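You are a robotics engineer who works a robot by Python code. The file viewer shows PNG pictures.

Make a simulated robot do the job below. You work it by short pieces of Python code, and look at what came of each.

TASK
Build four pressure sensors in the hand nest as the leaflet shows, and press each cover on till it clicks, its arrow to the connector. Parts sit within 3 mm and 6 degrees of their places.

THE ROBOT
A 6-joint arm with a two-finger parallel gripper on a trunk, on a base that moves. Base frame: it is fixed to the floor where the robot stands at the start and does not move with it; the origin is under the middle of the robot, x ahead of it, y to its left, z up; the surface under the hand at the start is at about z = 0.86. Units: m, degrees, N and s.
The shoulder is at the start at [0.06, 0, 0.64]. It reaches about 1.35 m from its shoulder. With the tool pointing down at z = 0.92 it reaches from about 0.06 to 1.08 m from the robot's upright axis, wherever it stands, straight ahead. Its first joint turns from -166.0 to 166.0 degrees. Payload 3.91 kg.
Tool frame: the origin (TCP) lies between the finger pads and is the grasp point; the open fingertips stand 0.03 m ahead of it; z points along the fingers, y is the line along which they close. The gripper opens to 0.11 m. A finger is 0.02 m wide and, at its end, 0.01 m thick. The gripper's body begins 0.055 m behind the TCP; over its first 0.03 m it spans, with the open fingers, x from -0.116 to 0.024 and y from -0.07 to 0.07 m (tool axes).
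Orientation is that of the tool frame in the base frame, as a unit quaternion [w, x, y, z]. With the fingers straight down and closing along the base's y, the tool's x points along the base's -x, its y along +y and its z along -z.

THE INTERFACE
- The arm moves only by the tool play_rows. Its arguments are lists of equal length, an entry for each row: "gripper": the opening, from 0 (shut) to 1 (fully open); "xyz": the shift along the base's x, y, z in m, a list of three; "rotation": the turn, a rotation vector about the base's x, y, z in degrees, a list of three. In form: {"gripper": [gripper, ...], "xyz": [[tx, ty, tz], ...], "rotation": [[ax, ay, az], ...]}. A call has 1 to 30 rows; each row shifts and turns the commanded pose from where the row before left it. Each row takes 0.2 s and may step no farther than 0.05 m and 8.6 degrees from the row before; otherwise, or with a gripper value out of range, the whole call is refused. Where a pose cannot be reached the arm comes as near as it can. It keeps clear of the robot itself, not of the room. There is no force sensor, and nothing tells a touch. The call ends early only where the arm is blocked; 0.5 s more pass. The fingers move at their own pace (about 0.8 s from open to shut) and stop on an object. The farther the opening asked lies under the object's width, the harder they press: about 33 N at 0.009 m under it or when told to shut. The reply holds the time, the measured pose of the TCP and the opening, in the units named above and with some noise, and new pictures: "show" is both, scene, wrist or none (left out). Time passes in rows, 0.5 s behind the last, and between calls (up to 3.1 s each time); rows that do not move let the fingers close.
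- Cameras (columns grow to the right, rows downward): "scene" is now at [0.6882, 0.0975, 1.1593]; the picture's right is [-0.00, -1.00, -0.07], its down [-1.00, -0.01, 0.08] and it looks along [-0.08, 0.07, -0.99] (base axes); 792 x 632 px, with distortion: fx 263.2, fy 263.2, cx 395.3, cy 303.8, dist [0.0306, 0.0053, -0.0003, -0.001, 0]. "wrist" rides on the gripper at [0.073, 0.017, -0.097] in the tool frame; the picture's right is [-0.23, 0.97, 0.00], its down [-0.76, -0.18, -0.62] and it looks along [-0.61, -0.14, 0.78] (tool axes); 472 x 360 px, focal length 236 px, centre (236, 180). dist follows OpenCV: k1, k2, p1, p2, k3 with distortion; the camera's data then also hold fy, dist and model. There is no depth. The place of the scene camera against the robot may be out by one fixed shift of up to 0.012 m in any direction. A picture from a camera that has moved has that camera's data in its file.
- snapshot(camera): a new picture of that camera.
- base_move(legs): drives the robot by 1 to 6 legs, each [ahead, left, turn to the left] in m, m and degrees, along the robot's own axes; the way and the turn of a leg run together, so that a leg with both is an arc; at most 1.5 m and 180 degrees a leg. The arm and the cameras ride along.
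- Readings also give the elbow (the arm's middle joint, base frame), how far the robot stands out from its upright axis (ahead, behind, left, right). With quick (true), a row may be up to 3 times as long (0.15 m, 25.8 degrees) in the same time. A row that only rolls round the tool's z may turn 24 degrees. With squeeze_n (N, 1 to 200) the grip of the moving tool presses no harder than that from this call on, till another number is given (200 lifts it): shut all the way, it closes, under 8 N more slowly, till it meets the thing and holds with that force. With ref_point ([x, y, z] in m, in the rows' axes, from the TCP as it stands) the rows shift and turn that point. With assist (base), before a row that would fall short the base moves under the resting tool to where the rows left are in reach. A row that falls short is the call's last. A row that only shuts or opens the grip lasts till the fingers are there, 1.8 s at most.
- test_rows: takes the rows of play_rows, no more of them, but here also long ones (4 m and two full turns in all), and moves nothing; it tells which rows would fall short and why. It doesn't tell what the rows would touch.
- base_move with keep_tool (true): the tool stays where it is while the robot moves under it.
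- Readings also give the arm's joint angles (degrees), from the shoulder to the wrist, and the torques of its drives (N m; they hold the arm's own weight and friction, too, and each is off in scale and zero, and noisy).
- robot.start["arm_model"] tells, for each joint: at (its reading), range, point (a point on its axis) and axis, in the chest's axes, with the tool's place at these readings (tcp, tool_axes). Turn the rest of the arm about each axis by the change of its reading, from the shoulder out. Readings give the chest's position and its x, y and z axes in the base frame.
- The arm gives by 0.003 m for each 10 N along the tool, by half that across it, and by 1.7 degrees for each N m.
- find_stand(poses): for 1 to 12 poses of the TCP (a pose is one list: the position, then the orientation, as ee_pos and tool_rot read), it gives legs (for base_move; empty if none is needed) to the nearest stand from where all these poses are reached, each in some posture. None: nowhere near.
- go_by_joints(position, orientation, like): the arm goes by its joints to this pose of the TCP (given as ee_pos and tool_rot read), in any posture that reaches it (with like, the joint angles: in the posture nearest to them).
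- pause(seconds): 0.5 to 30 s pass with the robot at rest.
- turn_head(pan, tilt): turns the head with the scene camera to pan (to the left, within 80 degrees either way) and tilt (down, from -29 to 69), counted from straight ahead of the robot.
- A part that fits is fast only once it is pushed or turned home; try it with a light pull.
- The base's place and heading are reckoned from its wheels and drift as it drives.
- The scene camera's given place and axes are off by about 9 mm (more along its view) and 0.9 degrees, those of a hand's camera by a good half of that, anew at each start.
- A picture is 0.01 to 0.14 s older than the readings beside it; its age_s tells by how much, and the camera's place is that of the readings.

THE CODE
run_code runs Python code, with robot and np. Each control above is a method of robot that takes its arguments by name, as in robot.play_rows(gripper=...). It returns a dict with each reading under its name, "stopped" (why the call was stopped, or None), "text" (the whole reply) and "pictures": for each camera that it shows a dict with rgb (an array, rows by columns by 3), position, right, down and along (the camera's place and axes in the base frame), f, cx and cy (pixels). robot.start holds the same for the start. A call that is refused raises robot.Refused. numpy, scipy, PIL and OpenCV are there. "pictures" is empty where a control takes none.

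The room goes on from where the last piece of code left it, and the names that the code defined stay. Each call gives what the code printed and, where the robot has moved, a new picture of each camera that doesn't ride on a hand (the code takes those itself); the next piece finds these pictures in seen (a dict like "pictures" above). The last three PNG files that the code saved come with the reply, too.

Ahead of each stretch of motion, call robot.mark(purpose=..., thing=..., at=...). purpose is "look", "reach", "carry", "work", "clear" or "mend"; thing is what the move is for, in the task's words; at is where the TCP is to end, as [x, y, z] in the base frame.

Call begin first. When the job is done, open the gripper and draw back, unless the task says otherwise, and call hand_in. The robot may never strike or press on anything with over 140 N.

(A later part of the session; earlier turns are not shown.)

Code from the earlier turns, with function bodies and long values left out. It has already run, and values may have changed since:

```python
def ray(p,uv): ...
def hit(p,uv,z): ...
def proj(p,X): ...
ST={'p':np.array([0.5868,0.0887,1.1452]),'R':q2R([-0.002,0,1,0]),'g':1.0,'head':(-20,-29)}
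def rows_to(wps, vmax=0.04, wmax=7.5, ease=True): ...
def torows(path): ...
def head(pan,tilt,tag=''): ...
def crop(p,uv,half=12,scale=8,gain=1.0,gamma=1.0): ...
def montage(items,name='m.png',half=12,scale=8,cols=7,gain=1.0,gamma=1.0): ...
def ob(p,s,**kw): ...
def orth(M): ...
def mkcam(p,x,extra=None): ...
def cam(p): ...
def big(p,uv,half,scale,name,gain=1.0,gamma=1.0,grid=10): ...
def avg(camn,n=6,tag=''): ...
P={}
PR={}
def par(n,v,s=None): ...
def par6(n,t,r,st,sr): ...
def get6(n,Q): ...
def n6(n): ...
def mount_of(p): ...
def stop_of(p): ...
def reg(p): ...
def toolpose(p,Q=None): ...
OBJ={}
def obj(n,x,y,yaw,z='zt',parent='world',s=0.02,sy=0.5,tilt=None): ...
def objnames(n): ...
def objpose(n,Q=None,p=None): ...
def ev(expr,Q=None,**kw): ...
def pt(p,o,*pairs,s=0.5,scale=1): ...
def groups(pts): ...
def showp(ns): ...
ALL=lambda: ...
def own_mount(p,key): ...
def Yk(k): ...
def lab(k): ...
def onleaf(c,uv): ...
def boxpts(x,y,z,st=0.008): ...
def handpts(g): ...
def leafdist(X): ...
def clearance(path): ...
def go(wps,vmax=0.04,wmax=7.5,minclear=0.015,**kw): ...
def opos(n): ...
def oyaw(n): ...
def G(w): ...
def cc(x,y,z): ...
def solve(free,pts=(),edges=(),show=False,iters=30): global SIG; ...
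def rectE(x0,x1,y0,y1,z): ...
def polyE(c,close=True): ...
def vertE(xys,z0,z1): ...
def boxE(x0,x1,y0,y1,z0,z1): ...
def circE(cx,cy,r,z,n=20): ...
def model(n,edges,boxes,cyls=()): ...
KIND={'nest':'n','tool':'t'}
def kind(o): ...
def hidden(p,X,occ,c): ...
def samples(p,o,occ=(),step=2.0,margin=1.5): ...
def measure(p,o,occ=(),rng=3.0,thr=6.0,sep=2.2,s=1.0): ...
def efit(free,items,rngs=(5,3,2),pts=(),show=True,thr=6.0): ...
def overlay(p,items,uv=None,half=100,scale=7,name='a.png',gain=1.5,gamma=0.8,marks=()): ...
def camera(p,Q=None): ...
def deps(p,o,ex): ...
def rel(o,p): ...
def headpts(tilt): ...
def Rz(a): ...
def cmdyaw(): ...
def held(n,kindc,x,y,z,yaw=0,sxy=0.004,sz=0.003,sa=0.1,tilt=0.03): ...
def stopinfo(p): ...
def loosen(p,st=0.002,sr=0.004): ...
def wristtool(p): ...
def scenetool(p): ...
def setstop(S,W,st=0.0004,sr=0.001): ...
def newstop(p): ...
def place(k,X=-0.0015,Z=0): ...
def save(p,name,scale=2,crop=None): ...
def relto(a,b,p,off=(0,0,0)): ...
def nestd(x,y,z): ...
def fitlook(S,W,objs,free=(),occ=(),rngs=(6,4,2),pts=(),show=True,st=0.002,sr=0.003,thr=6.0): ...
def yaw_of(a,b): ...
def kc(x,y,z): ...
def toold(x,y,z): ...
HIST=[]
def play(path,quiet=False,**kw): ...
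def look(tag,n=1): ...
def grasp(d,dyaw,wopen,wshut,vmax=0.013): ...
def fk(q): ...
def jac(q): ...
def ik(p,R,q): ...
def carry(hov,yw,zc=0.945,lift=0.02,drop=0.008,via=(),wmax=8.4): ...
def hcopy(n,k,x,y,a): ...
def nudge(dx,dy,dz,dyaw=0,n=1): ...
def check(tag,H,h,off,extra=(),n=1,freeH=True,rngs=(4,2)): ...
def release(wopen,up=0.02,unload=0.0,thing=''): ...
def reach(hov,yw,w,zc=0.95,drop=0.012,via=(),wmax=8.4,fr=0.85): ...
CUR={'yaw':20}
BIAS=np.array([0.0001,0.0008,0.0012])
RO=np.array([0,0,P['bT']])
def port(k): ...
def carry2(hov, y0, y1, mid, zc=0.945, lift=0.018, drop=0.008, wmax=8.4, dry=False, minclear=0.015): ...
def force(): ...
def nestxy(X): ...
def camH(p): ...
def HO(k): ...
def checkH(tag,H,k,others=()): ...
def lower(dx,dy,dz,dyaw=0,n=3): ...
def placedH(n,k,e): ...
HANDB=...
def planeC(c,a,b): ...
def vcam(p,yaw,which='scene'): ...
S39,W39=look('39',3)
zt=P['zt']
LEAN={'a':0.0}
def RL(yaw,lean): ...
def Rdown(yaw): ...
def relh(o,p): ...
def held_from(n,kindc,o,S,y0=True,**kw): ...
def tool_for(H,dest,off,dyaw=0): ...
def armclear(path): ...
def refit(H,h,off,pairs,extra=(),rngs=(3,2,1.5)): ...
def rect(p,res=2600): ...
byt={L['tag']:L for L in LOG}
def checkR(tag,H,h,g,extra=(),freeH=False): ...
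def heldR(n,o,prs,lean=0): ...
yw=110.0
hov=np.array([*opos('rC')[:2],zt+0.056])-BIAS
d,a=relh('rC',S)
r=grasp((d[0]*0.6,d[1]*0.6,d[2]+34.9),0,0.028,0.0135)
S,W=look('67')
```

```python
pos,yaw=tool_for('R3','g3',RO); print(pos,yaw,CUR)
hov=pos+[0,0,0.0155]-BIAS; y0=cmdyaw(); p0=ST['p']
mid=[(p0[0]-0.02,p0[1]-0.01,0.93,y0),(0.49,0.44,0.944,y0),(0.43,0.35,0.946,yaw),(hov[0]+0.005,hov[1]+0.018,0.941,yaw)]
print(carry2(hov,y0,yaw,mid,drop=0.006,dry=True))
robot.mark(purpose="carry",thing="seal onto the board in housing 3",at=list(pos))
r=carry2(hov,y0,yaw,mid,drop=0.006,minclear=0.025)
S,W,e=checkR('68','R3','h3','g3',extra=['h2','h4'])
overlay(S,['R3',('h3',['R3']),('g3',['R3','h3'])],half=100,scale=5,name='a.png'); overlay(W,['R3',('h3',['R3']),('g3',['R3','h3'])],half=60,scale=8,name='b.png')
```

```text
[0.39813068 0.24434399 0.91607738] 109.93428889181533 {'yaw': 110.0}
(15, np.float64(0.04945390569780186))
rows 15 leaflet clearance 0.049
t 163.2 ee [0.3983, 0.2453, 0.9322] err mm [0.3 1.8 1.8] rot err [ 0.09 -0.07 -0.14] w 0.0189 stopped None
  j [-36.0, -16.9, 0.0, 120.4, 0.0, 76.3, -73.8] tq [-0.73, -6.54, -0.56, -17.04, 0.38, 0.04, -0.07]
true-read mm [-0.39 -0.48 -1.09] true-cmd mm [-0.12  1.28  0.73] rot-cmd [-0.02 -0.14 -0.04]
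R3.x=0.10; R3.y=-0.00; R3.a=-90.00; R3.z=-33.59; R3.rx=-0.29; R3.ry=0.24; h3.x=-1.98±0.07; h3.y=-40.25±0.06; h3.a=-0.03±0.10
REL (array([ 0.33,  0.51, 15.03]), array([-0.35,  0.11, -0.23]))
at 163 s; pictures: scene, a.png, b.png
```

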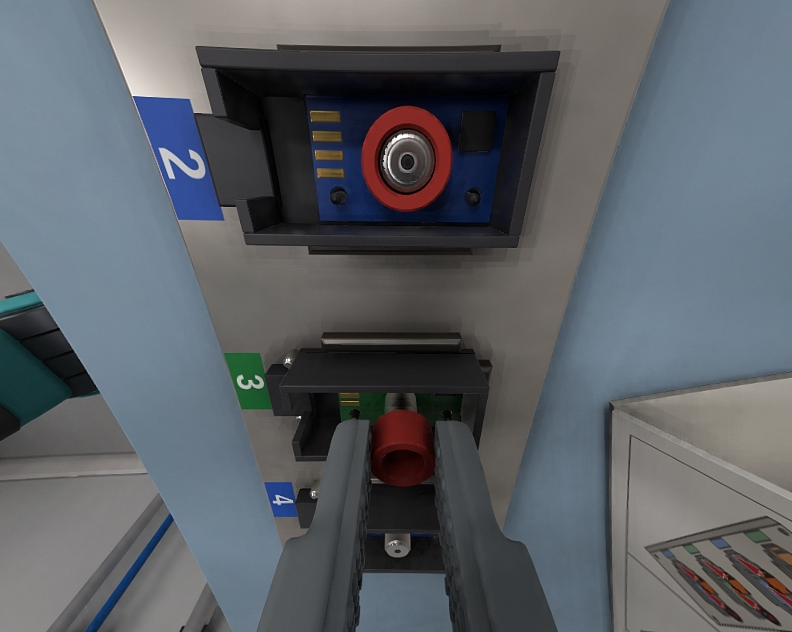

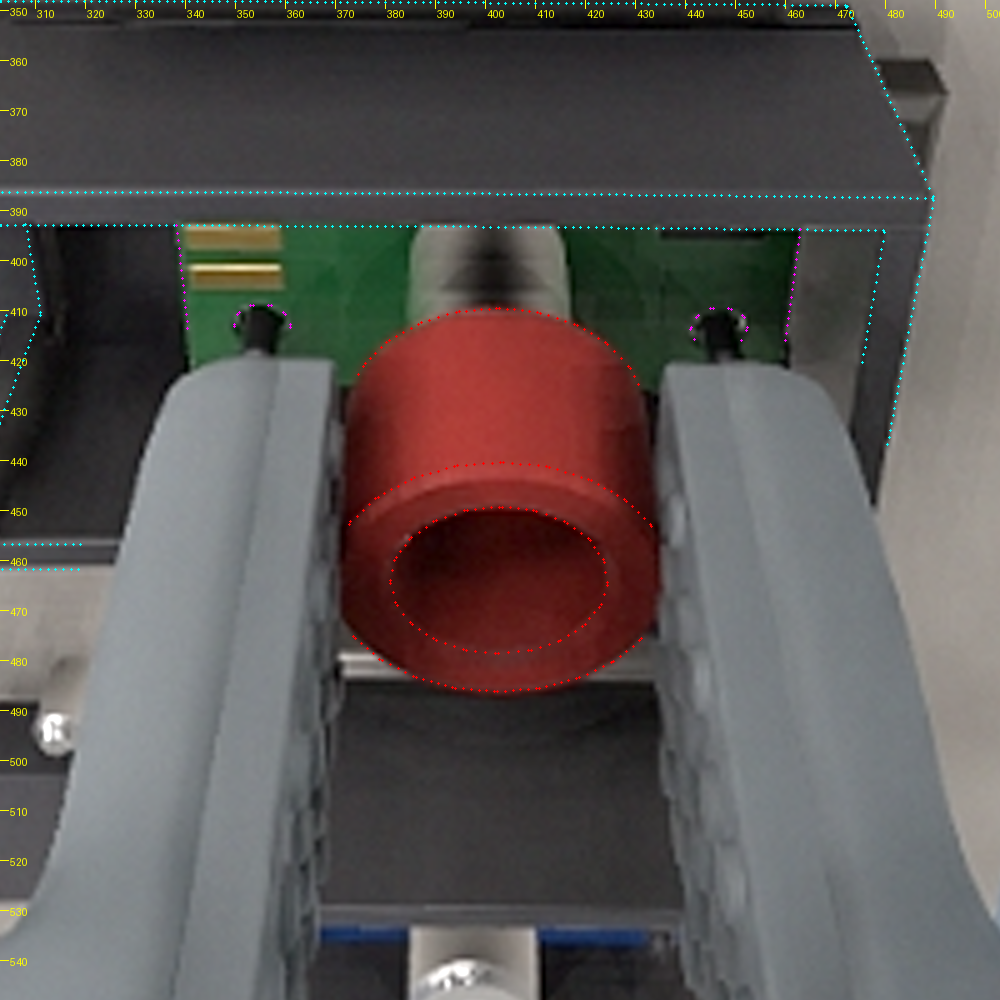

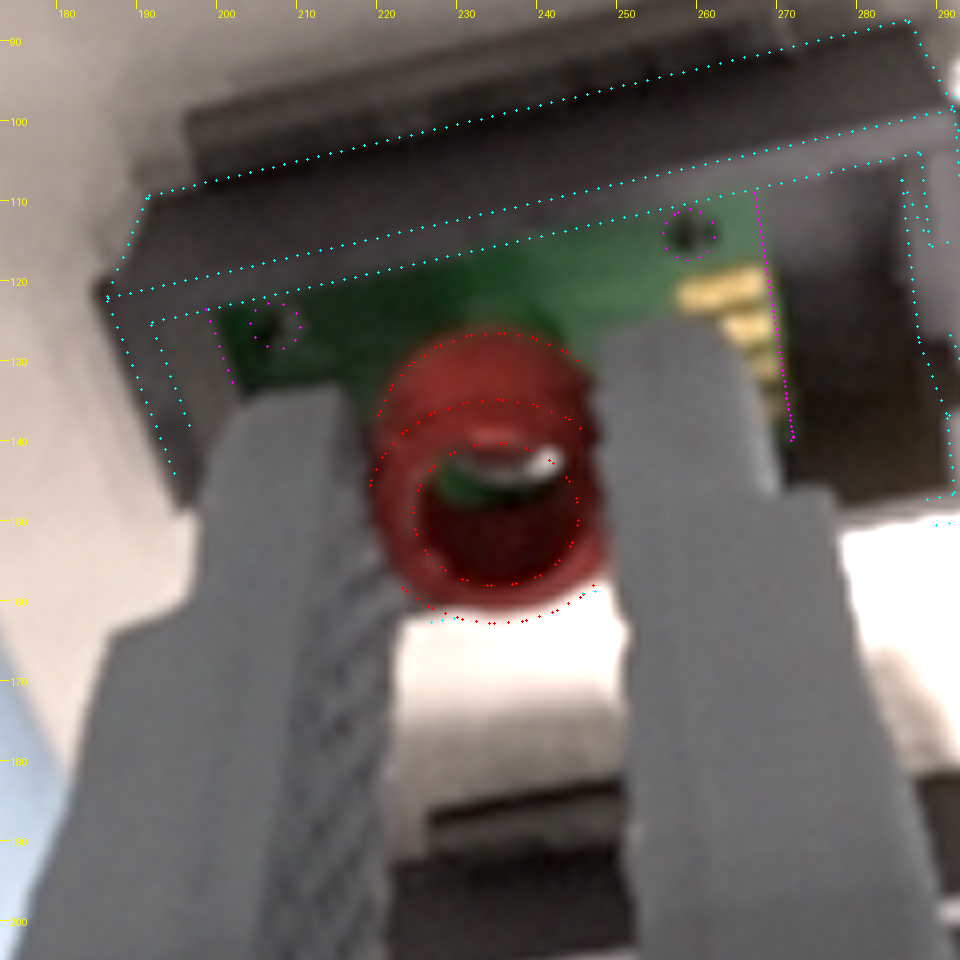

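```python
r=lower(-0.35,-0.4,-14.9,0,n=5)
S,W,e=checkR('69','R3','h3','g3',extra=['h2','h4'])
overlay(S,['R3',('h3',['R3']),('g3',['R3','h3'])],half=100,scale=5,name='a.png')
efit(objnames('r2_'),[(p,'r2_',['h2','r2_']) for p in (S65,W65,S68,S69)],rngs=(5,3,2)); showp(objnames('r2_'))
```

```text
t 164.5 ee [0.3978, 0.2442, 0.9173] err mm [-0.   1.2  1.8] rot err [ 0.03 -0.16 -0.14] w 0.0189 stopped None
  j [-36.0, -16.6, 0.0, 121.7, 0.0, 74.8, -73.8] tq [-0.86, -5.31, -0.8, -16.5, 0.23, 0.25, -0.01]
true-read mm [-0.03  0.44 -0.46] true-cmd mm [-0.07  1.6   1.37] rot-cmd [-0.06 -0.14 -0.  ]
R3.x=0.10; R3.y=-0.00; R3.a=-90.00; R3.z=-33.59; R3.rx=-0.29; R3.ry=0.24; h3.x=-1.91±0.06; h3.y=-40.18±0.05; h3.a=-0.13±0.09
REL (array([0.05, 0.31, 0.77]), array([-0.39,  0.13, -0.09]))
   S65 r2_ edges 82 rms 0.58 med 0.27
   W65 r2_ edges 56 rms 0.62 med 0.44
   S68 r2_ edges 213 rms 0.46 med 0.15
   S69 r2_ edges 288 rms 0.22 med 0.18
r2_.x=0.16±0.01; r2_.y=0.12±0.01; r2_.a=-0.00±0.01; r2_.z=1.92±0.04
at 165 s; pictures: scene, a.png
```

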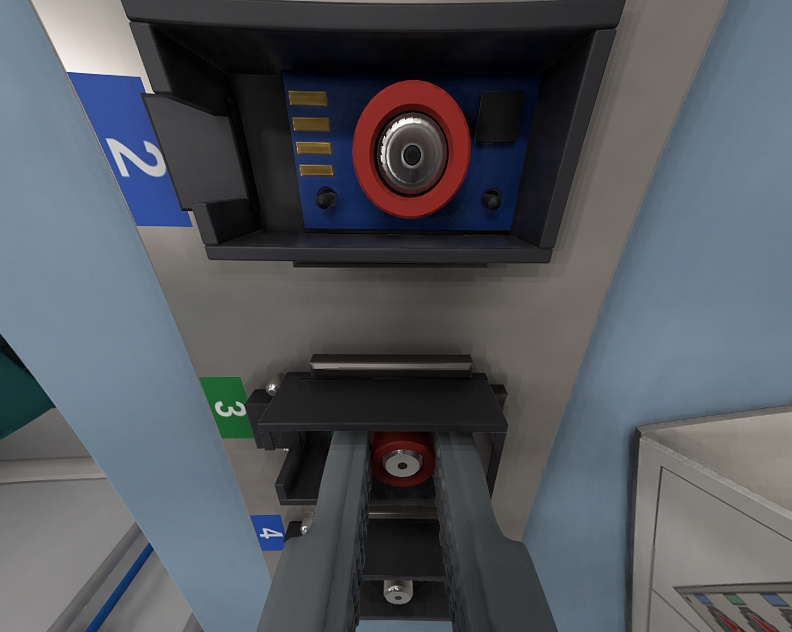

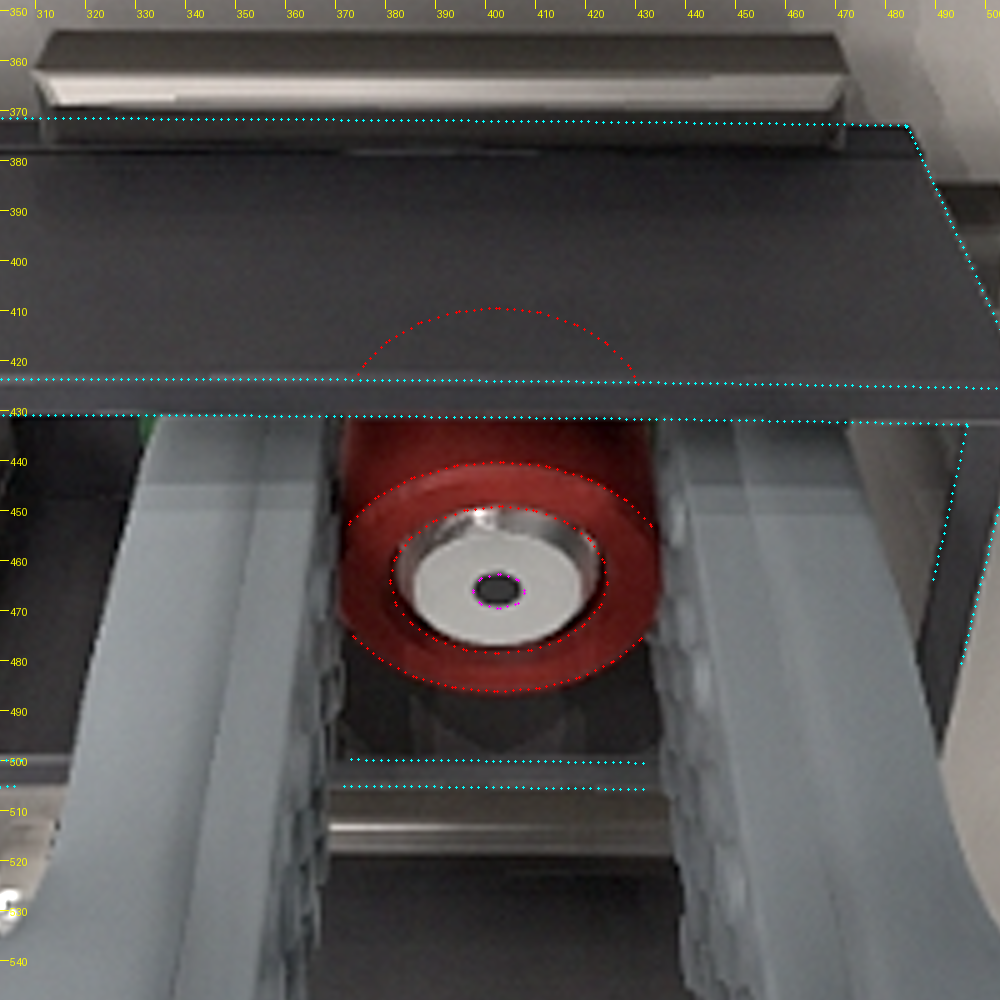

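```python
save(S39['rgb']*1.3,'a.png',1.5); save(S37['rgb']*1.3,'b.png',1.5); save(byt['S3']['rgb']*1.3,'c.png',1.5)
for p in (S39,S37,byt['S3']): print(p['tag'],np.round(p['position'],3),np.round(p['along'],2),p.get('mk'))
```

```text
S39 [ 0.71  -0.203  0.978] [ 0.18  0.38 -0.91] mS_0_25
S37 [ 0.765 -0.169  0.941] [ 0.31  0.28 -0.91] mS_0_25
S3 [0.749 0.06  1.192] [ 0.48 -0.3  -0.83] None
at 165 s; pictures: a.png, b.png, c.png
```

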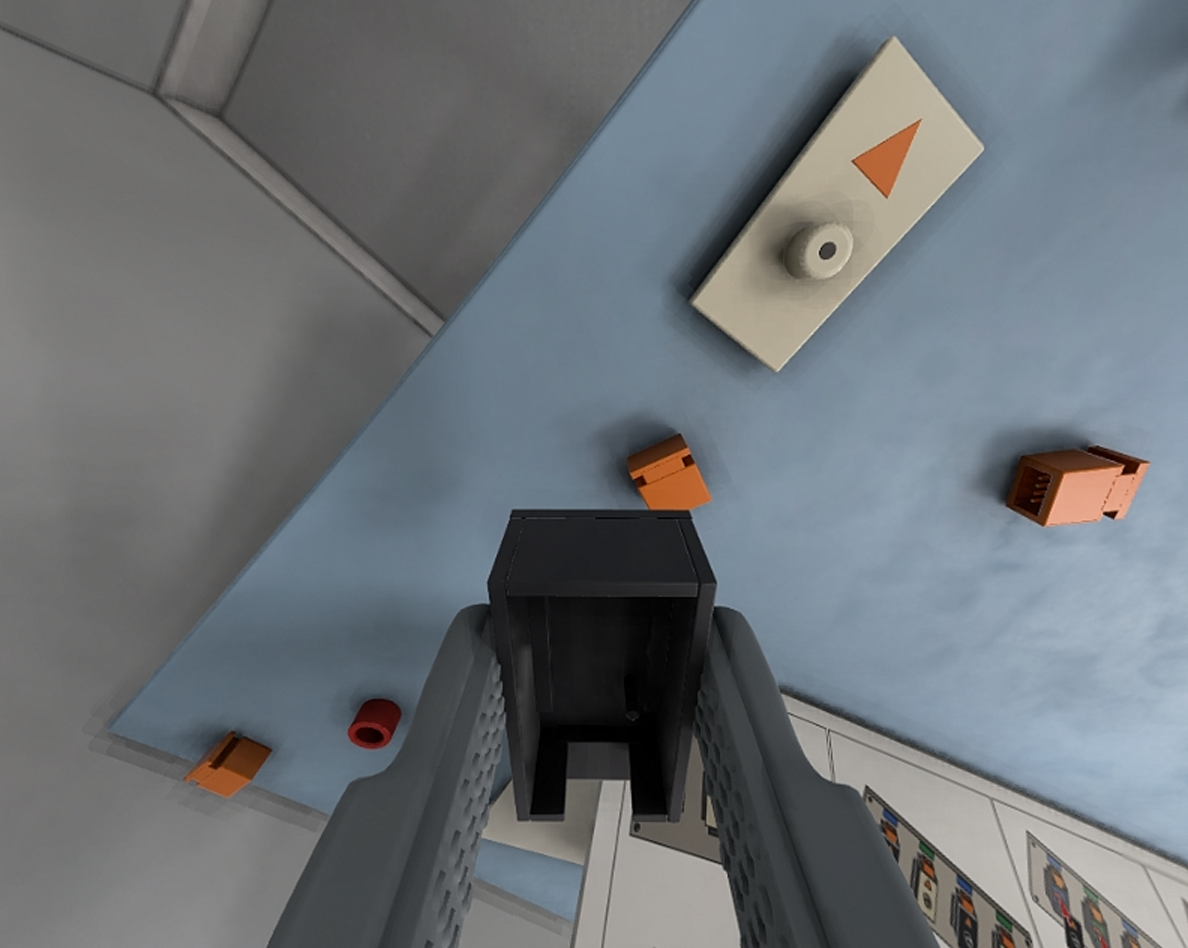

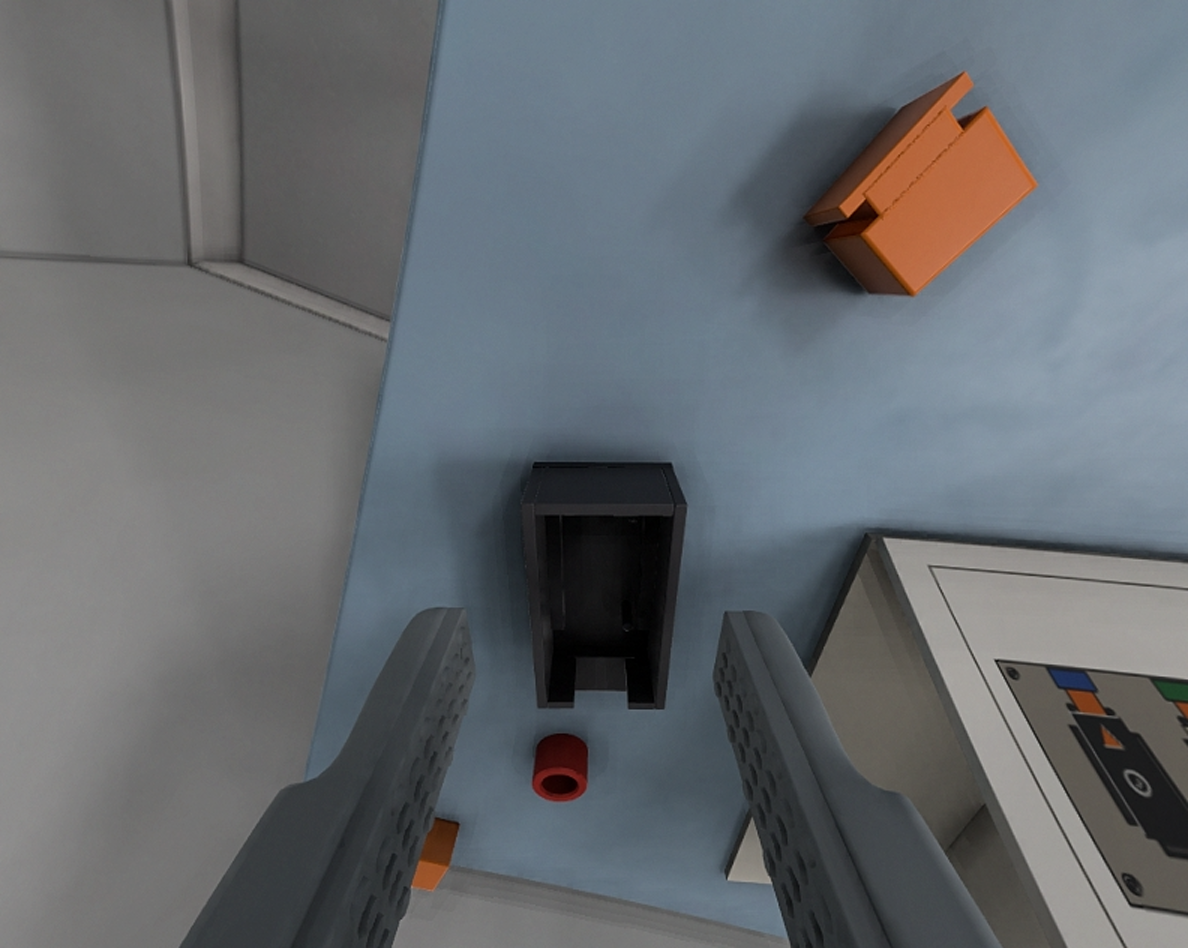

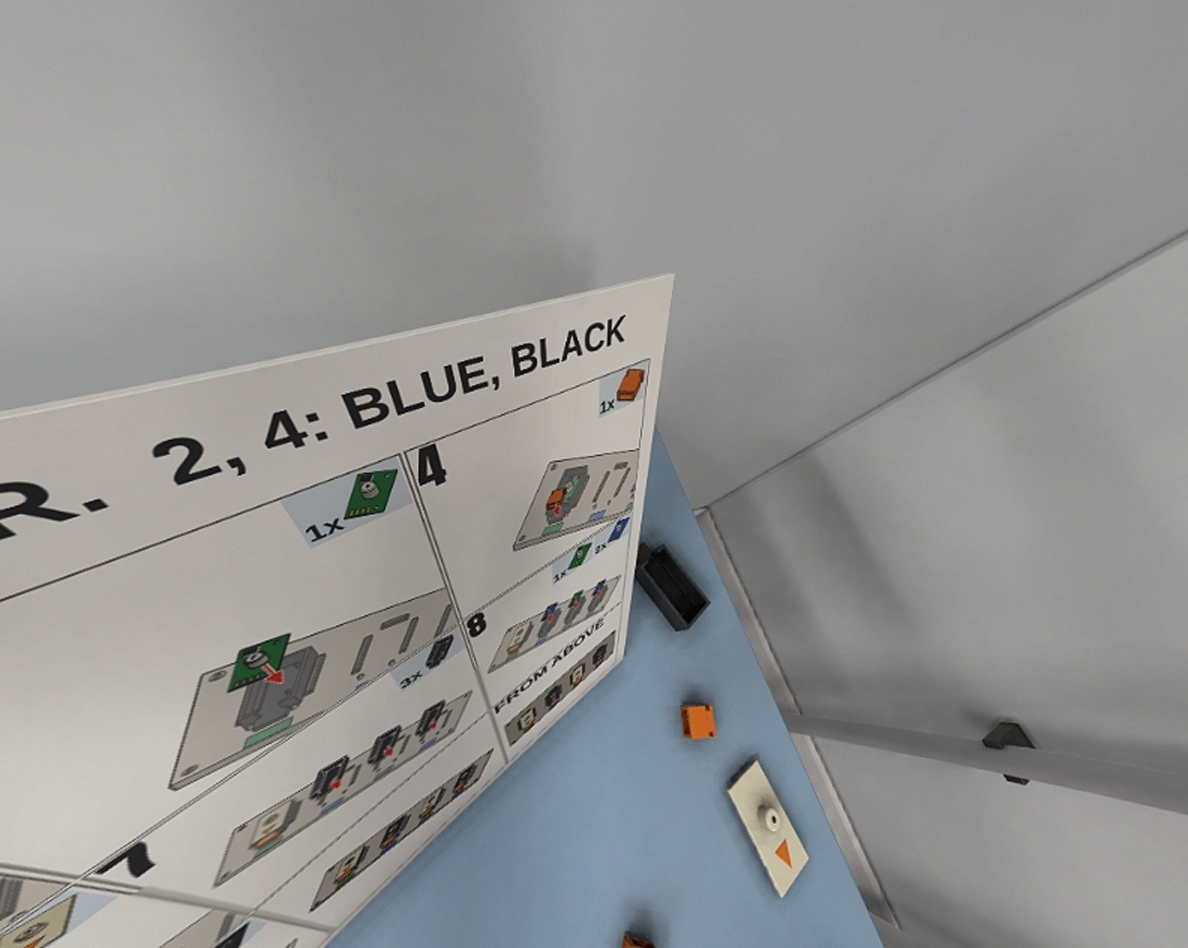

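```python
def tonest(X):
    t,R=objpose('nest'); return (np.atleast_2d(X)-t)@R
for p,uvs in ((S39,[(218,118),(330,218),(445,322)]),(S37,[(243,262),(320,291),(390,320)])):
    print(p['tag'],'floor line',np.round(tonest(hit(camera(p),np.array(uvs)/1.5,0.0))[:,:2],3).tolist())
# vertical room corner
Ls=[]
for p,uvs in ((camera(S39),[(157,93),(80,62),(0,29)]),(camera(S37),[(188,264),(100,262),(0,256)]),(byt['S3'],[(706,506),(950,366),(1186,232)])):
    d=tonest(np.array(p['position'])+ray(p,np.array(uvs)/1.5))-tonest(np.array(p['position'])); o=tonest(np.array(p['position']))[0]
    az=np.degrees(np.arctan2(d[:,1],d[:,0])); print(np.round(o,3),np.round(az,2)); Ls.append((o[:2],np.radians(az.mean())))
A=np.array([[np.sin(a),-np.cos(a)] for o,a in Ls]); b=np.array([A[i]@Ls[i][0] for i in range(len(Ls))]); print('corner',np.linalg.lstsq(A,b,rcond=None)[0])
for p,uvs in ((S39,[(112,733),(180,760),(330,815),(480,880),(570,922)]),(S37,[(455,866),(600,893),(780,937)])):
    print(p['tag'],'table back edge',np.round(tonest(hit(camera(p),np.array(uvs)/1.5,zt))[:,:2],3).tolist())
for p,uvs in ((S66,[(790,12),(690,190),(610,380),(552,538)]),):
    print(p['tag'],'table back edge',np.round(tonest(hit(camera(p),np.array(uvs),zt))[:,:2],3).tolist())
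big(S39,np.array([152,510]),45,10,'a.png',gain=1.6)
save(W39['rgb'],'b.png',2.2); save(S42['rgb']*1.3,'c.png',1.5)
```

```text
S39 floor line [[0.463, -1.267], [0.461, -1.046], [0.462, -0.755]]
S37 floor line [[0.461, -1.26], [0.458, -1.109], [0.46, -0.959]]
[ 0.135 -0.575  0.118] [-64.49 -64.24 -64.07]
[ 0.196 -0.56   0.08 ] [-68.63 -68.4  -68.46]
[ 0.27  -0.335  0.318] [-78.37 -78.55 -78.44]
corner [ 0.45352077 -1.2268187 ]
S39 table back edge [[0.453, -0.596], [0.456, -0.563], [0.453, -0.479], [0.454, -0.367], [0.454, -0.283]]
S37 table back edge [[0.454, -0.526], [0.452, -0.454], [0.453, -0.353]]
S66 table back edge [[0.455, 0.264], [0.453, 0.23], [0.455, 0.162], [0.458, 0.051]]
at 165 s; pictures: a.png, b.png, c.png
```

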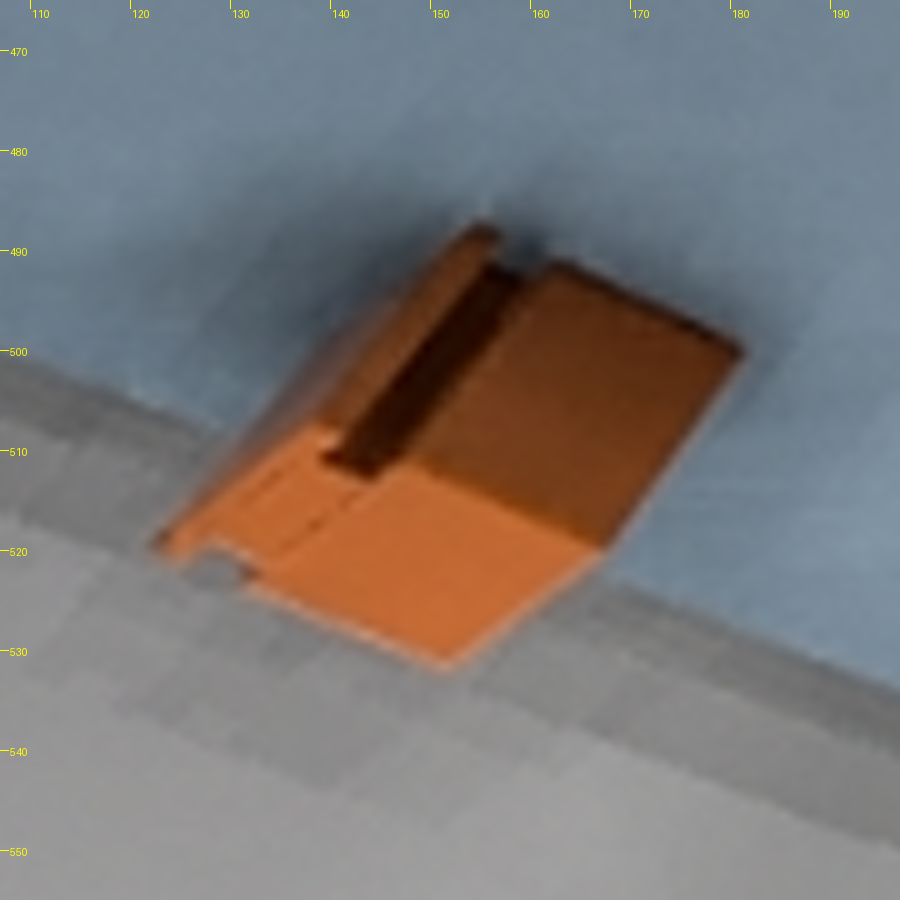

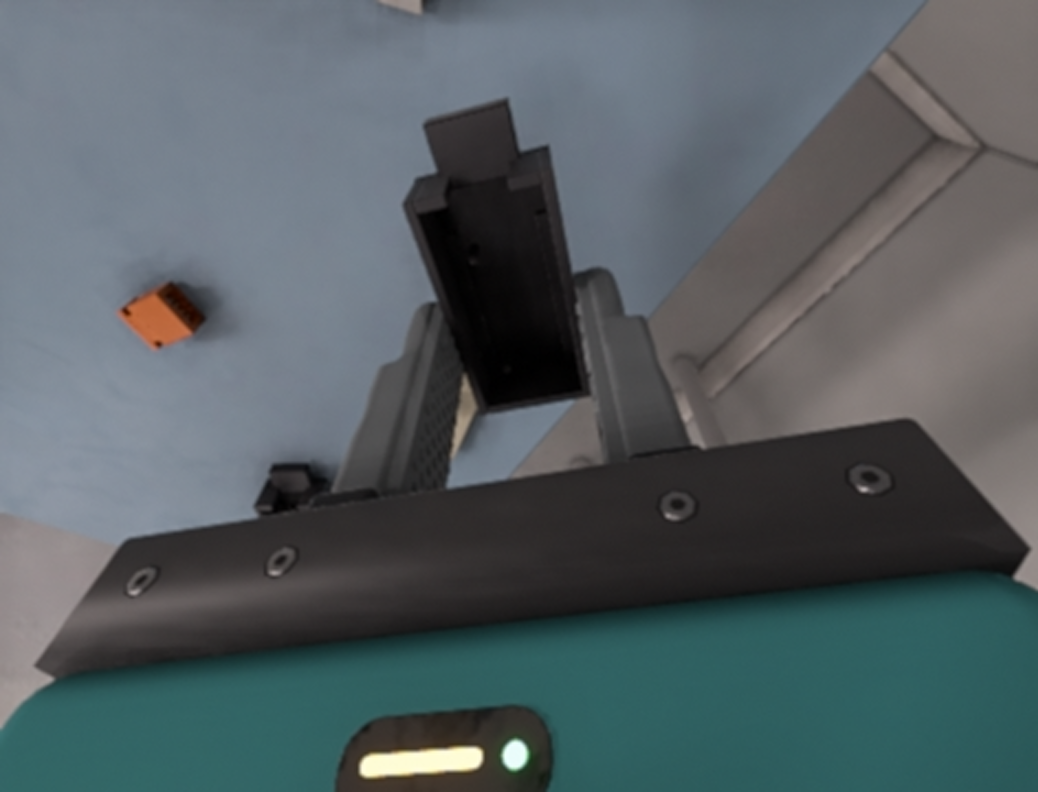

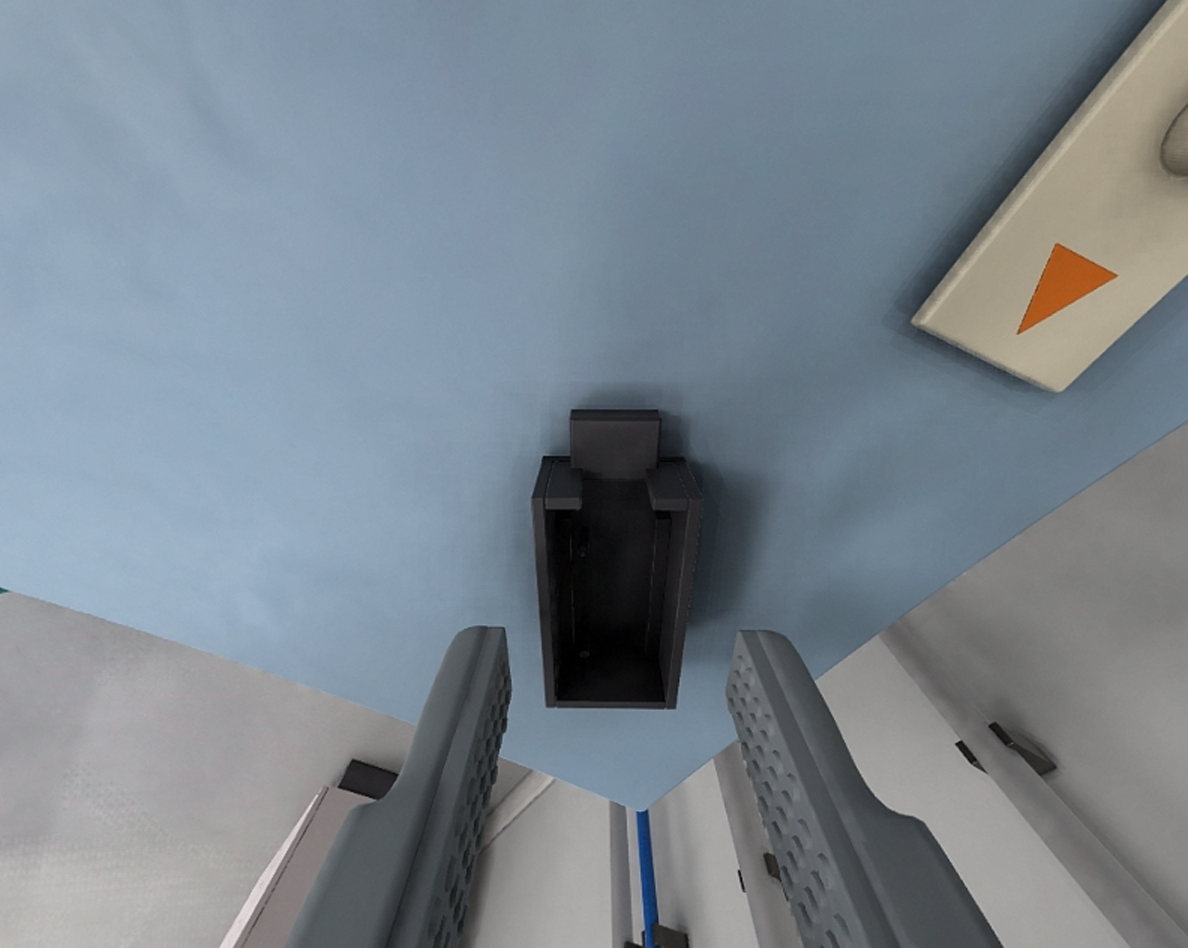

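```python
KIND['cD']='c'
c0=hit(camera(S39),np.array([(154.5,487.0),(181.5,500.0)]),zt); print(tonest(c0))
yD=np.degrees(np.arctan2(*(c0[0]-c0[1])[[1,0]])); print(yD)
ctr=c0[0]+Rz(yD).apply([-0.0045,0.0105,0]); obj('cD',ctr[0],ctr[1],yD,s=0.01,sy=0.2)
efit(objnames('cD'),[(S39,'cD',['cD']),(S37,'cD',['cD'])],rngs=(5,3,2)); showp(objnames('cD')); print(tonest(opos('cD')),tonest(opos('rD')))
overlay(S39,['cD'],half=45,scale=10,name='a.png')
ac=[armclear([h]) for h in HIST]; i=int(np.argmin(ac)); print('least forearm distance so far',ac[i],HIST[i][0], 'hand',min(clearance([h]) for h in HIST))
WALL=0.465
def handpts2(g):
    H=HANDB.copy(); H[:,1]=np.clip(H[:,1],-0.062,0.062); cam=(H[:,0]>0.035); H[cam,1]=np.clip(H[cam,1],-0.015,0.05); w=g*0.055
    return np.vstack([H,boxpts((-0.01,0.01),(w,w+0.015),(-0.055,0.03)),boxpts((-0.01,0.01),(-w-0.015,-w),(-0.055,0.03))])
def wallclear(path): return min(WALL-tonest(R.apply(handpts2(g))+p)[:,0].max() for p,R,g in path)
for yw in (-50,-60,-70,-80,-90):
  for ln in (0,6,10):
    q=[(np.array([*opos('rD')[:2],zt+0.035+h])+Rz(yw).apply([0.03*np.sin(np.radians(ln)),0,0]),RL(yw,ln),G(0.032)) for h in (0,0.02)]
    print('rD',yw,ln,'leaflet %.3f arm %.3f wall %.3f'%(clearance(q),armclear(q),wallclear(q)))
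yw=oyaw('cD')
for ln in (0,4,6,8):
    q=[(opos('cD')+Rz(yw).apply([-0.009+0.03*np.sin(np.radians(ln)),-0.042,0.033+h]),RL(yw,ln),1.0) for h in (0,0.02)]
    print('cD',ln,'leaflet %.3f arm %.3f wall %.3f'%(clearance(q),armclear(q),wallclear(q)))
```

```text
[[ 0.41705993 -0.55525689 -0.01347983]
 [ 0.41896135 -0.53302342 -0.01347983]]
-74.73135019437404
   S39 cD edges 105 rms 0.31 med 0.12
   S37 cD edges 40 rms 0.45 med 0.31
cD.x=972.52±0.18; cD.y=-89.43±0.14; cD.a=-74.25±0.65
[[ 0.42797121 -0.55148381 -0.01347983]] [[ 0.35648368 -0.50917651 -0.01347983]]
least forearm distance so far 0.08911237227142207 [0.60885547 0.42636297 0.89521043] hand 0.014936056792628685
rD -50 0 leaflet 0.000 arm 0.068 wall 0.001
rD -50 6 leaflet 0.001 arm 0.083 wall -0.005
rD -50 10 leaflet 0.005 arm 0.092 wall -0.009
rD -60 0 leaflet 0.002 arm 0.068 wall 0.023
rD -60 6 leaflet 0.001 arm 0.086 wall 0.019
rD -60 10 leaflet 0.007 arm 0.096 wall 0.017
rD -70 0 leaflet 0.014 arm 0.068 wall 0.047
rD -70 6 leaflet 0.010 arm 0.088 wall 0.047
rD -70 10 leaflet 0.010 arm 0.099 wall 0.047
rD -80 0 leaflet 0.025 arm 0.068 wall 0.042
rD -80 6 leaflet 0.021 arm 0.089 wall 0.044
rD -80 10 leaflet 0.018 arm 0.102 wall 0.045
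rD -90 0 leaflet 0.020 arm 0.068 wall 0.027
rD -90 6 leaflet 0.030 arm 0.090 wall 0.031
rD -90 10 leaflet 0.029 arm 0.103 wall 0.034
cD 0 leaflet 0.048 arm 0.080 wall 0.008
cD 4 leaflet 0.048 arm 0.092 wall 0.008
cD 6 leaflet 0.049 arm 0.098 wall 0.008
cD 8 leaflet 0.051 arm 0.104 wall 0.008
at 165 s; pictures: a.png
```

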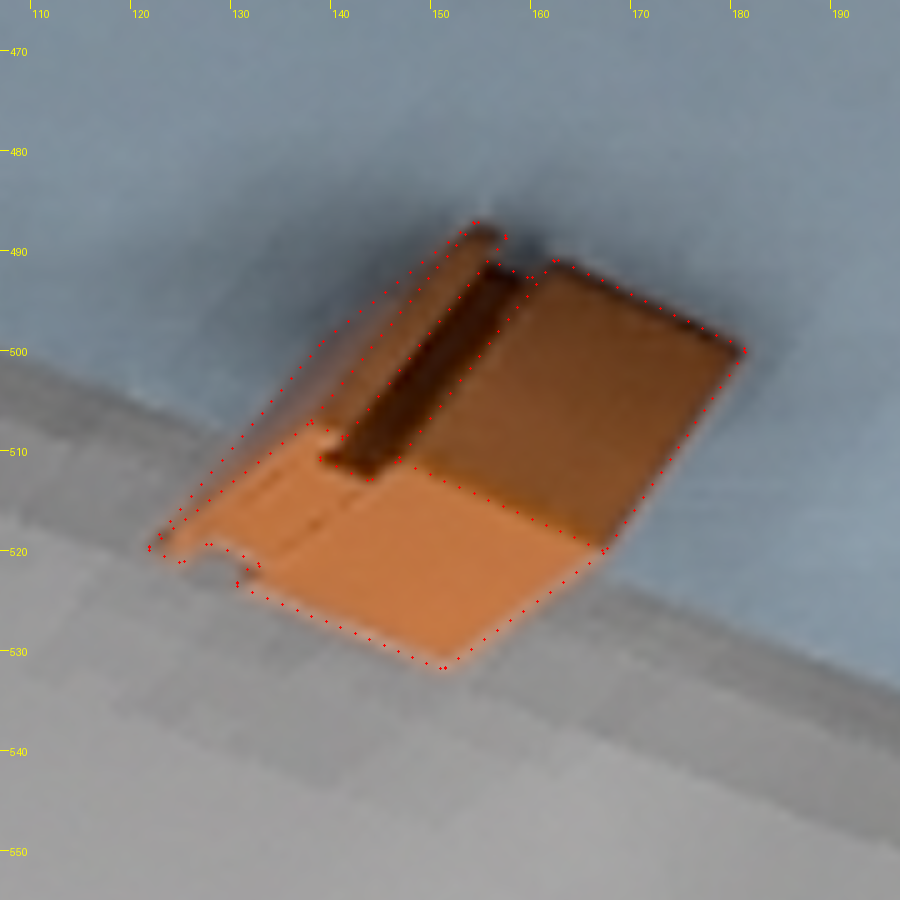

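```python
def dry(wps,p0=None,wmax=8.4):
    ST0=dict(ST)
    if p0 is not None: ST['p']=np.array(p0)
    path=rows_to(wps,wmax=wmax); ST.update(ST0)
    print(len(path),'rows; leaflet',[int(1e3*clearance([q])) for q in path]); print('arm %.3f wall %.3f'%(armclear(path),wallclear(path)))
    return path
yw=-85; ln=6; g=G(0.032)
hov=np.array([*opos('rD')[:2],zt+0.056])+Rz(yw).apply([0.003,0,0])-BIAS
p0=ST['p']+[0,0,0.024]
wps=[(p0+[0.003,-0.01,0.006],RL(106,0),G(0.024)),([0.445,0.11,0.95],RL(65,0),g),([0.52,-0.03,0.948],RL(20,1),g),([0.63,-0.15,0.942],RL(-25,3),g),([0.76,-0.20,0.935],RL(-62,5),g),([0.85,-0.16,0.926],RL(-82,6),g),([hov[0]-0.008,hov[1]-0.025,0.919],RL(yw,6),g,0.03),(hov,RL(yw,6),g,0.015)]
path=dry(wps,p0)
def test(path):
    ST0=dict(ST); out=robot.test_rows(**torows(path[::max(1,len(path)//28+1)]+[path[-1]])); ST.update(ST0); print(out['text'][:600])
test(path)
```

```text
28 rows; leaflet [79, 62, 46, 51, 60, 70, 78, 89, 101, 100, 95, 87, 80, 74, 71, 70, 76, 88, 88, 90, 81, 51, 46, 32, 23, 18, 23, 26]
arm 0.096 wall 0.038
every row is in reach
at 165 s; pictures: scene
```

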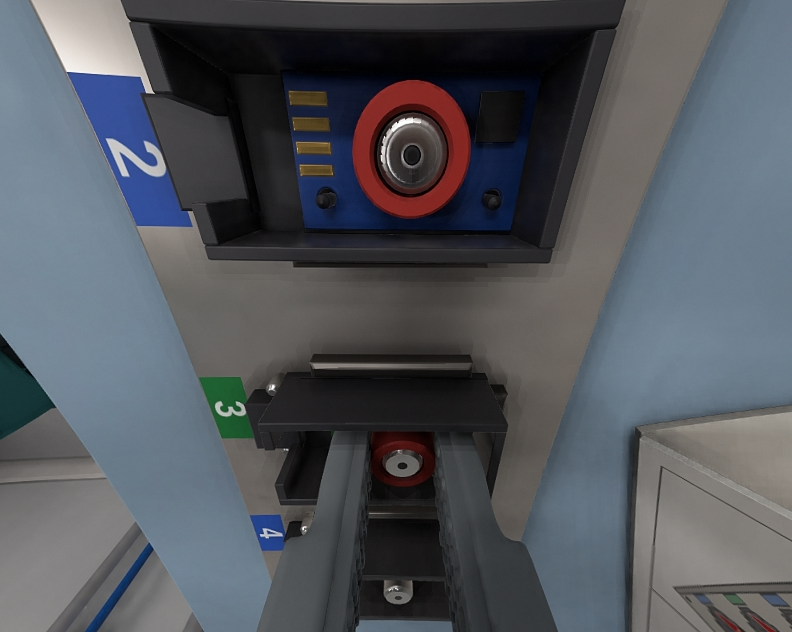

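```python
wps=wps[:4]+[([0.77,-0.205,0.935],RL(-64,5),g),([0.875,-0.16,0.924],RL(-84,6),g),([hov[0]-0.001,hov[1]-0.025,0.917],RL(yw,6),g,0.03),(hov,RL(yw,6),g,0.015)]
path=dry(wps,p0); assert clearance(path)>0.02
KIND['r3_']='r'; obj('r3_',0,0,0,z=(0.00192,0.001),parent='g3',s=0.001,sy=1e-4)
release(0.024,up=0.024,unload=0.0005,thing='seal in housing 3')
robot.mark(purpose="reach",thing="seal for place 4",at=[hov[0],hov[1],zt+0.0352])
r=go(wps,wmax=8.4); CUR['yaw']=yw; LEAN['a']=6
print(r['stands out'],r['elbow'])
S,W=look('70')
fitlook(S,W,['rD'],['rD.x','rD.y'],['rD'],rngs=(12,8,5,3,2))
print(relh('rD',S))
overlay(S,['rD'],half=60,scale=8,name='a.png'); overlay(S,['cD'],half=90,scale=5,name='b.png'); save(W,'c.png')
```

```text
29 rows; leaflet [79, 63, 46, 51, 59, 68, 77, 87, 98, 101, 96, 90, 82, 76, 72, 70, 73, 84, 91, 88, 92, 72, 56, 52, 48, 34, 24, 25, 26]
arm 0.096 wall 0.038
rows 29 leaflet clearance 0.025
t 172.5 ee [0.8928, -0.0773, 0.9152] err mm [1.8 0.8 0.6] rot err [-0.4  -0.02 -0.21] w 0.0317 stopped None
  j [6.7, 24.2, 0.0, 74.5, 5.7, 82.2, 77.6] tq [-0.87, -49.45, -0.6, -17.26, 0.3, 0.02, -0.09]
[0.95, 0.304, 0.305, 0.305] [0.3435, -0.0326, 1.1626]
   S70 rD edges 93 rms 0.32 med 0.22
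   W70 rD edges 56 rms 0.51 med 0.32
true-read mm [-1.07  0.16 -0.08] true-cmd mm [0.73 1.   0.51] rot-cmd [-0.28  0.01 -0.07]
(array([ -2.83,  -0.58, -55.31]), np.float64(84.12))
at 172 s; pictures: scene, a.png, b.png, c.png
```

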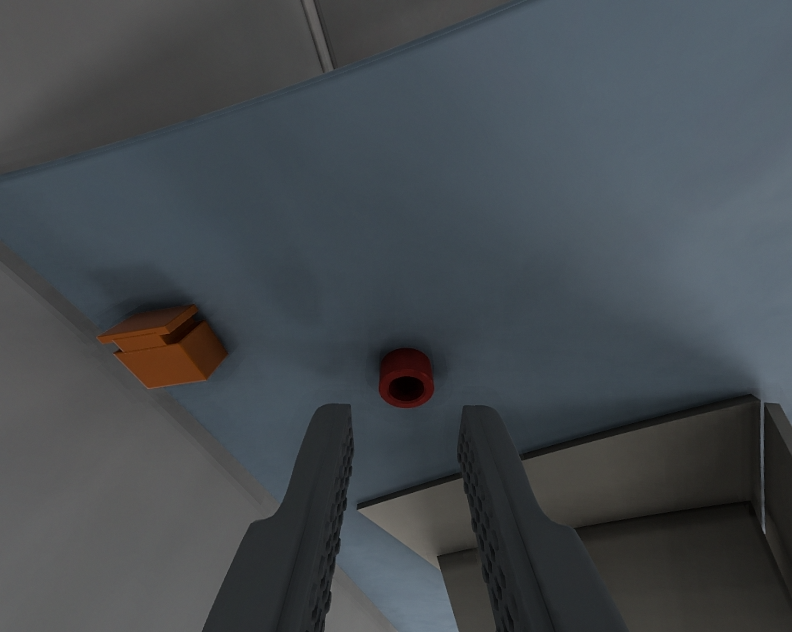

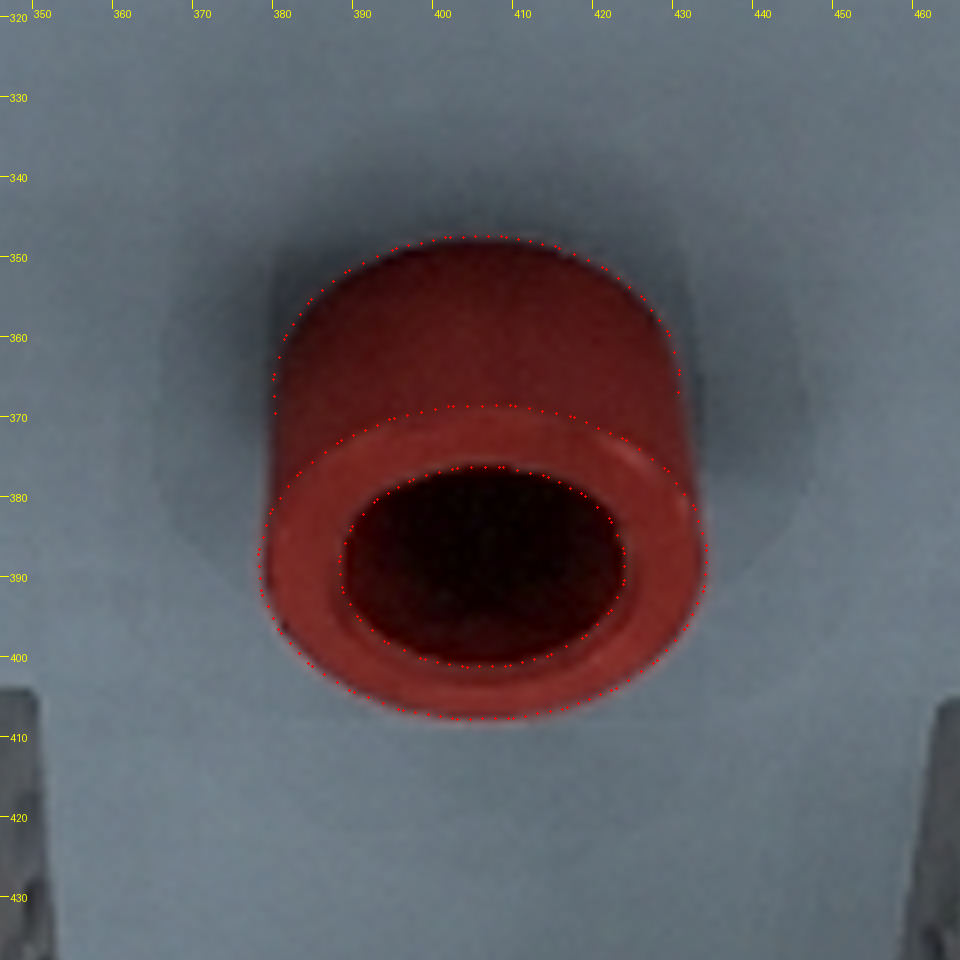

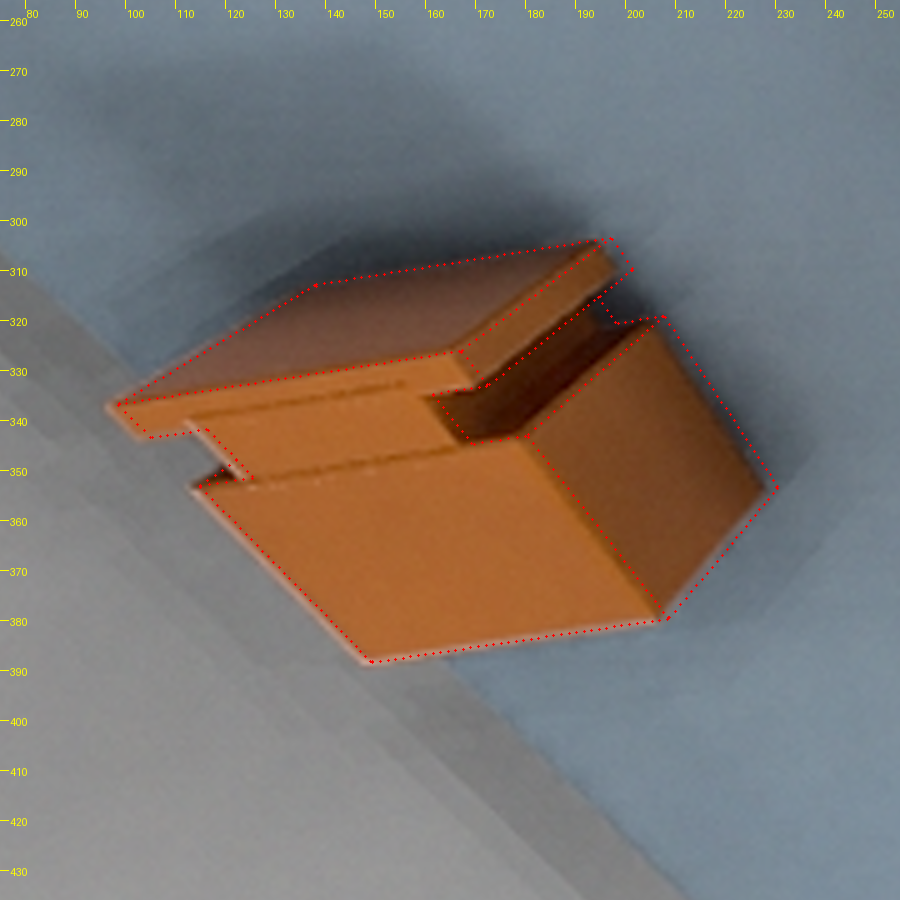

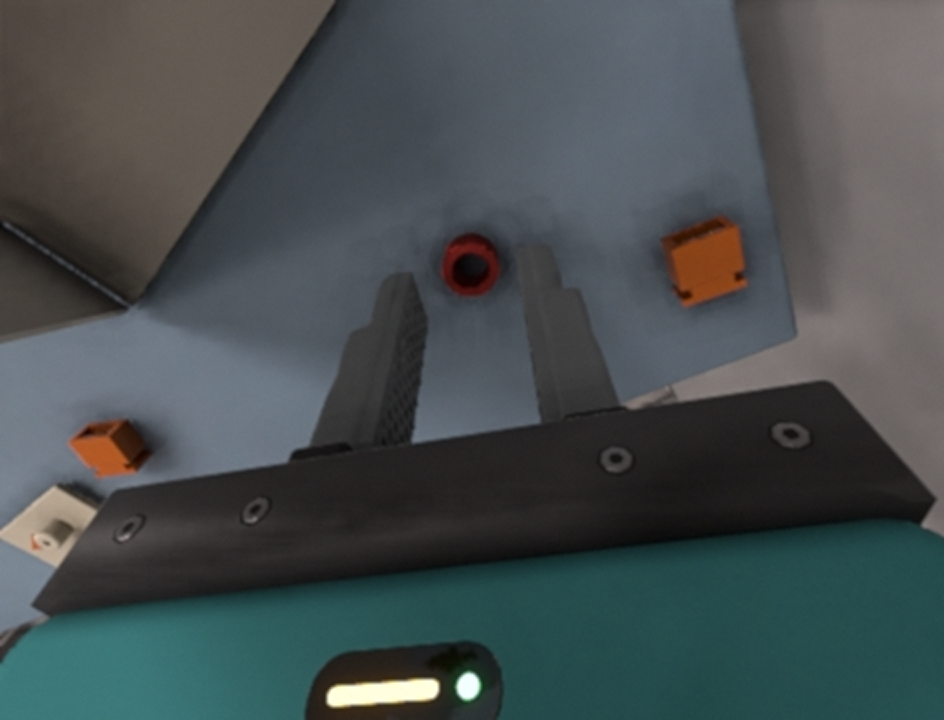

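```python
efit(objnames('cD'),[(S,'cD',['cD']),(W,'cD',['cD'])],rngs=(5,3,2)); showp(objnames('cD')); print(tonest(opos('cD')))
d,a=relh('rD',S)
r=grasp(((d[0]+3)*0.6,d[1]*0.6,d[2]+35.0),0,0.028,0.0135)
assert 0.017<r['width']<0.021
S,W=look('71')
d,_=rel('rD',S); print(d)
held('R4','r',d[0]/1e3,0,d[2]/1e3+0.0007,yaw=90); PR['R4.a']=(np.radians(90),1e-4); P['R4.rx']=np.radians(-6); PR['R4.rx']=(np.radians(-6),0.03); PR['R4.ry']=(0,0.02)
efit(objnames('R4'),[(p,'R4',['R4']) for p in (S,W)],rngs=(9,6,4,2)); showp(objnames('R4')); print(relto('R4','world',S))
overlay(S,['R4'],half=60,scale=8,name='a.png')
pos,yaw=tool_for('R4','g4',RO); print(pos,yaw)
hov=pos+[0,0,0.0155]-BIAS; y0=cmdyaw(); p0=ST['p']; g=ST['g']
wps=[(p0+[0,-0.002,0.016],ST['R'],g,0.02),([0.885,-0.11,0.92],Rdown(y0),g),([0.86,-0.165,0.928],Rdown(y0),g),([0.76,-0.195,0.935],Rdown(-82),g),([0.65,-0.135,0.94],Rdown(-78),g),([0.52,-0.0,0.944],Rdown(-74),g),([hov[0]+0.008,hov[1]-0.018,0.941],Rdown(yaw),g),(hov+[0,0,0.006],Rdown(yaw),g,0.02),(hov,Rdown(yaw),g,0.008)]
path=dry(wps)
```

```text
S70 cD edges 254 rms 0.38 med 0.20
   W70 cD edges 101 rms 0.93 med 0.78
cD.x=973.33±0.04; cD.y=-89.16±0.04; cD.a=-73.87±0.17
[[ 0.42881591 -0.55151389 -0.01347983]]
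t 174.4 ee [0.8916, -0.0784, 0.8957] err mm [ 0.9 -0.1  1.4] rot err [-0.08  0.14 -0.04] w 0.019 stopped None
  j [6.7, 24.4, 0.0, 76.2, 5.8, 80.4, 77.3] tq [-0.52, -50.08, -0.73, -17.52, 0.28, 0.07, -0.09]
[ 4.100e-01 -2.000e-02 -3.584e+01]
   S71 R4 edges 53 rms 0.45 med 0.31
   W71 R4 edges 31 rms 0.52 med 0.39
R4.x=0.13±0.21; R4.y=-0.14±0.13; R4.a=90.00±0.01; R4.z=-34.36±0.14; R4.rx=-5.61±0.44; R4.ry=-0.07±0.61
(array([890.78, -74.25, 861.31]), array([0.31, 0.08, 4.94]))
[0.42676704 0.16634785 0.91667421] -69.85572073861088
21 rows; leaflet [30, 22, 36, 50, 57, 64, 69, 82, 92, 102, 107, 112, 116, 121, 120, 116, 110, 104, 98, 93, 91]
arm 0.094 wall 0.038
at 174 s; pictures: scene, a.png
```

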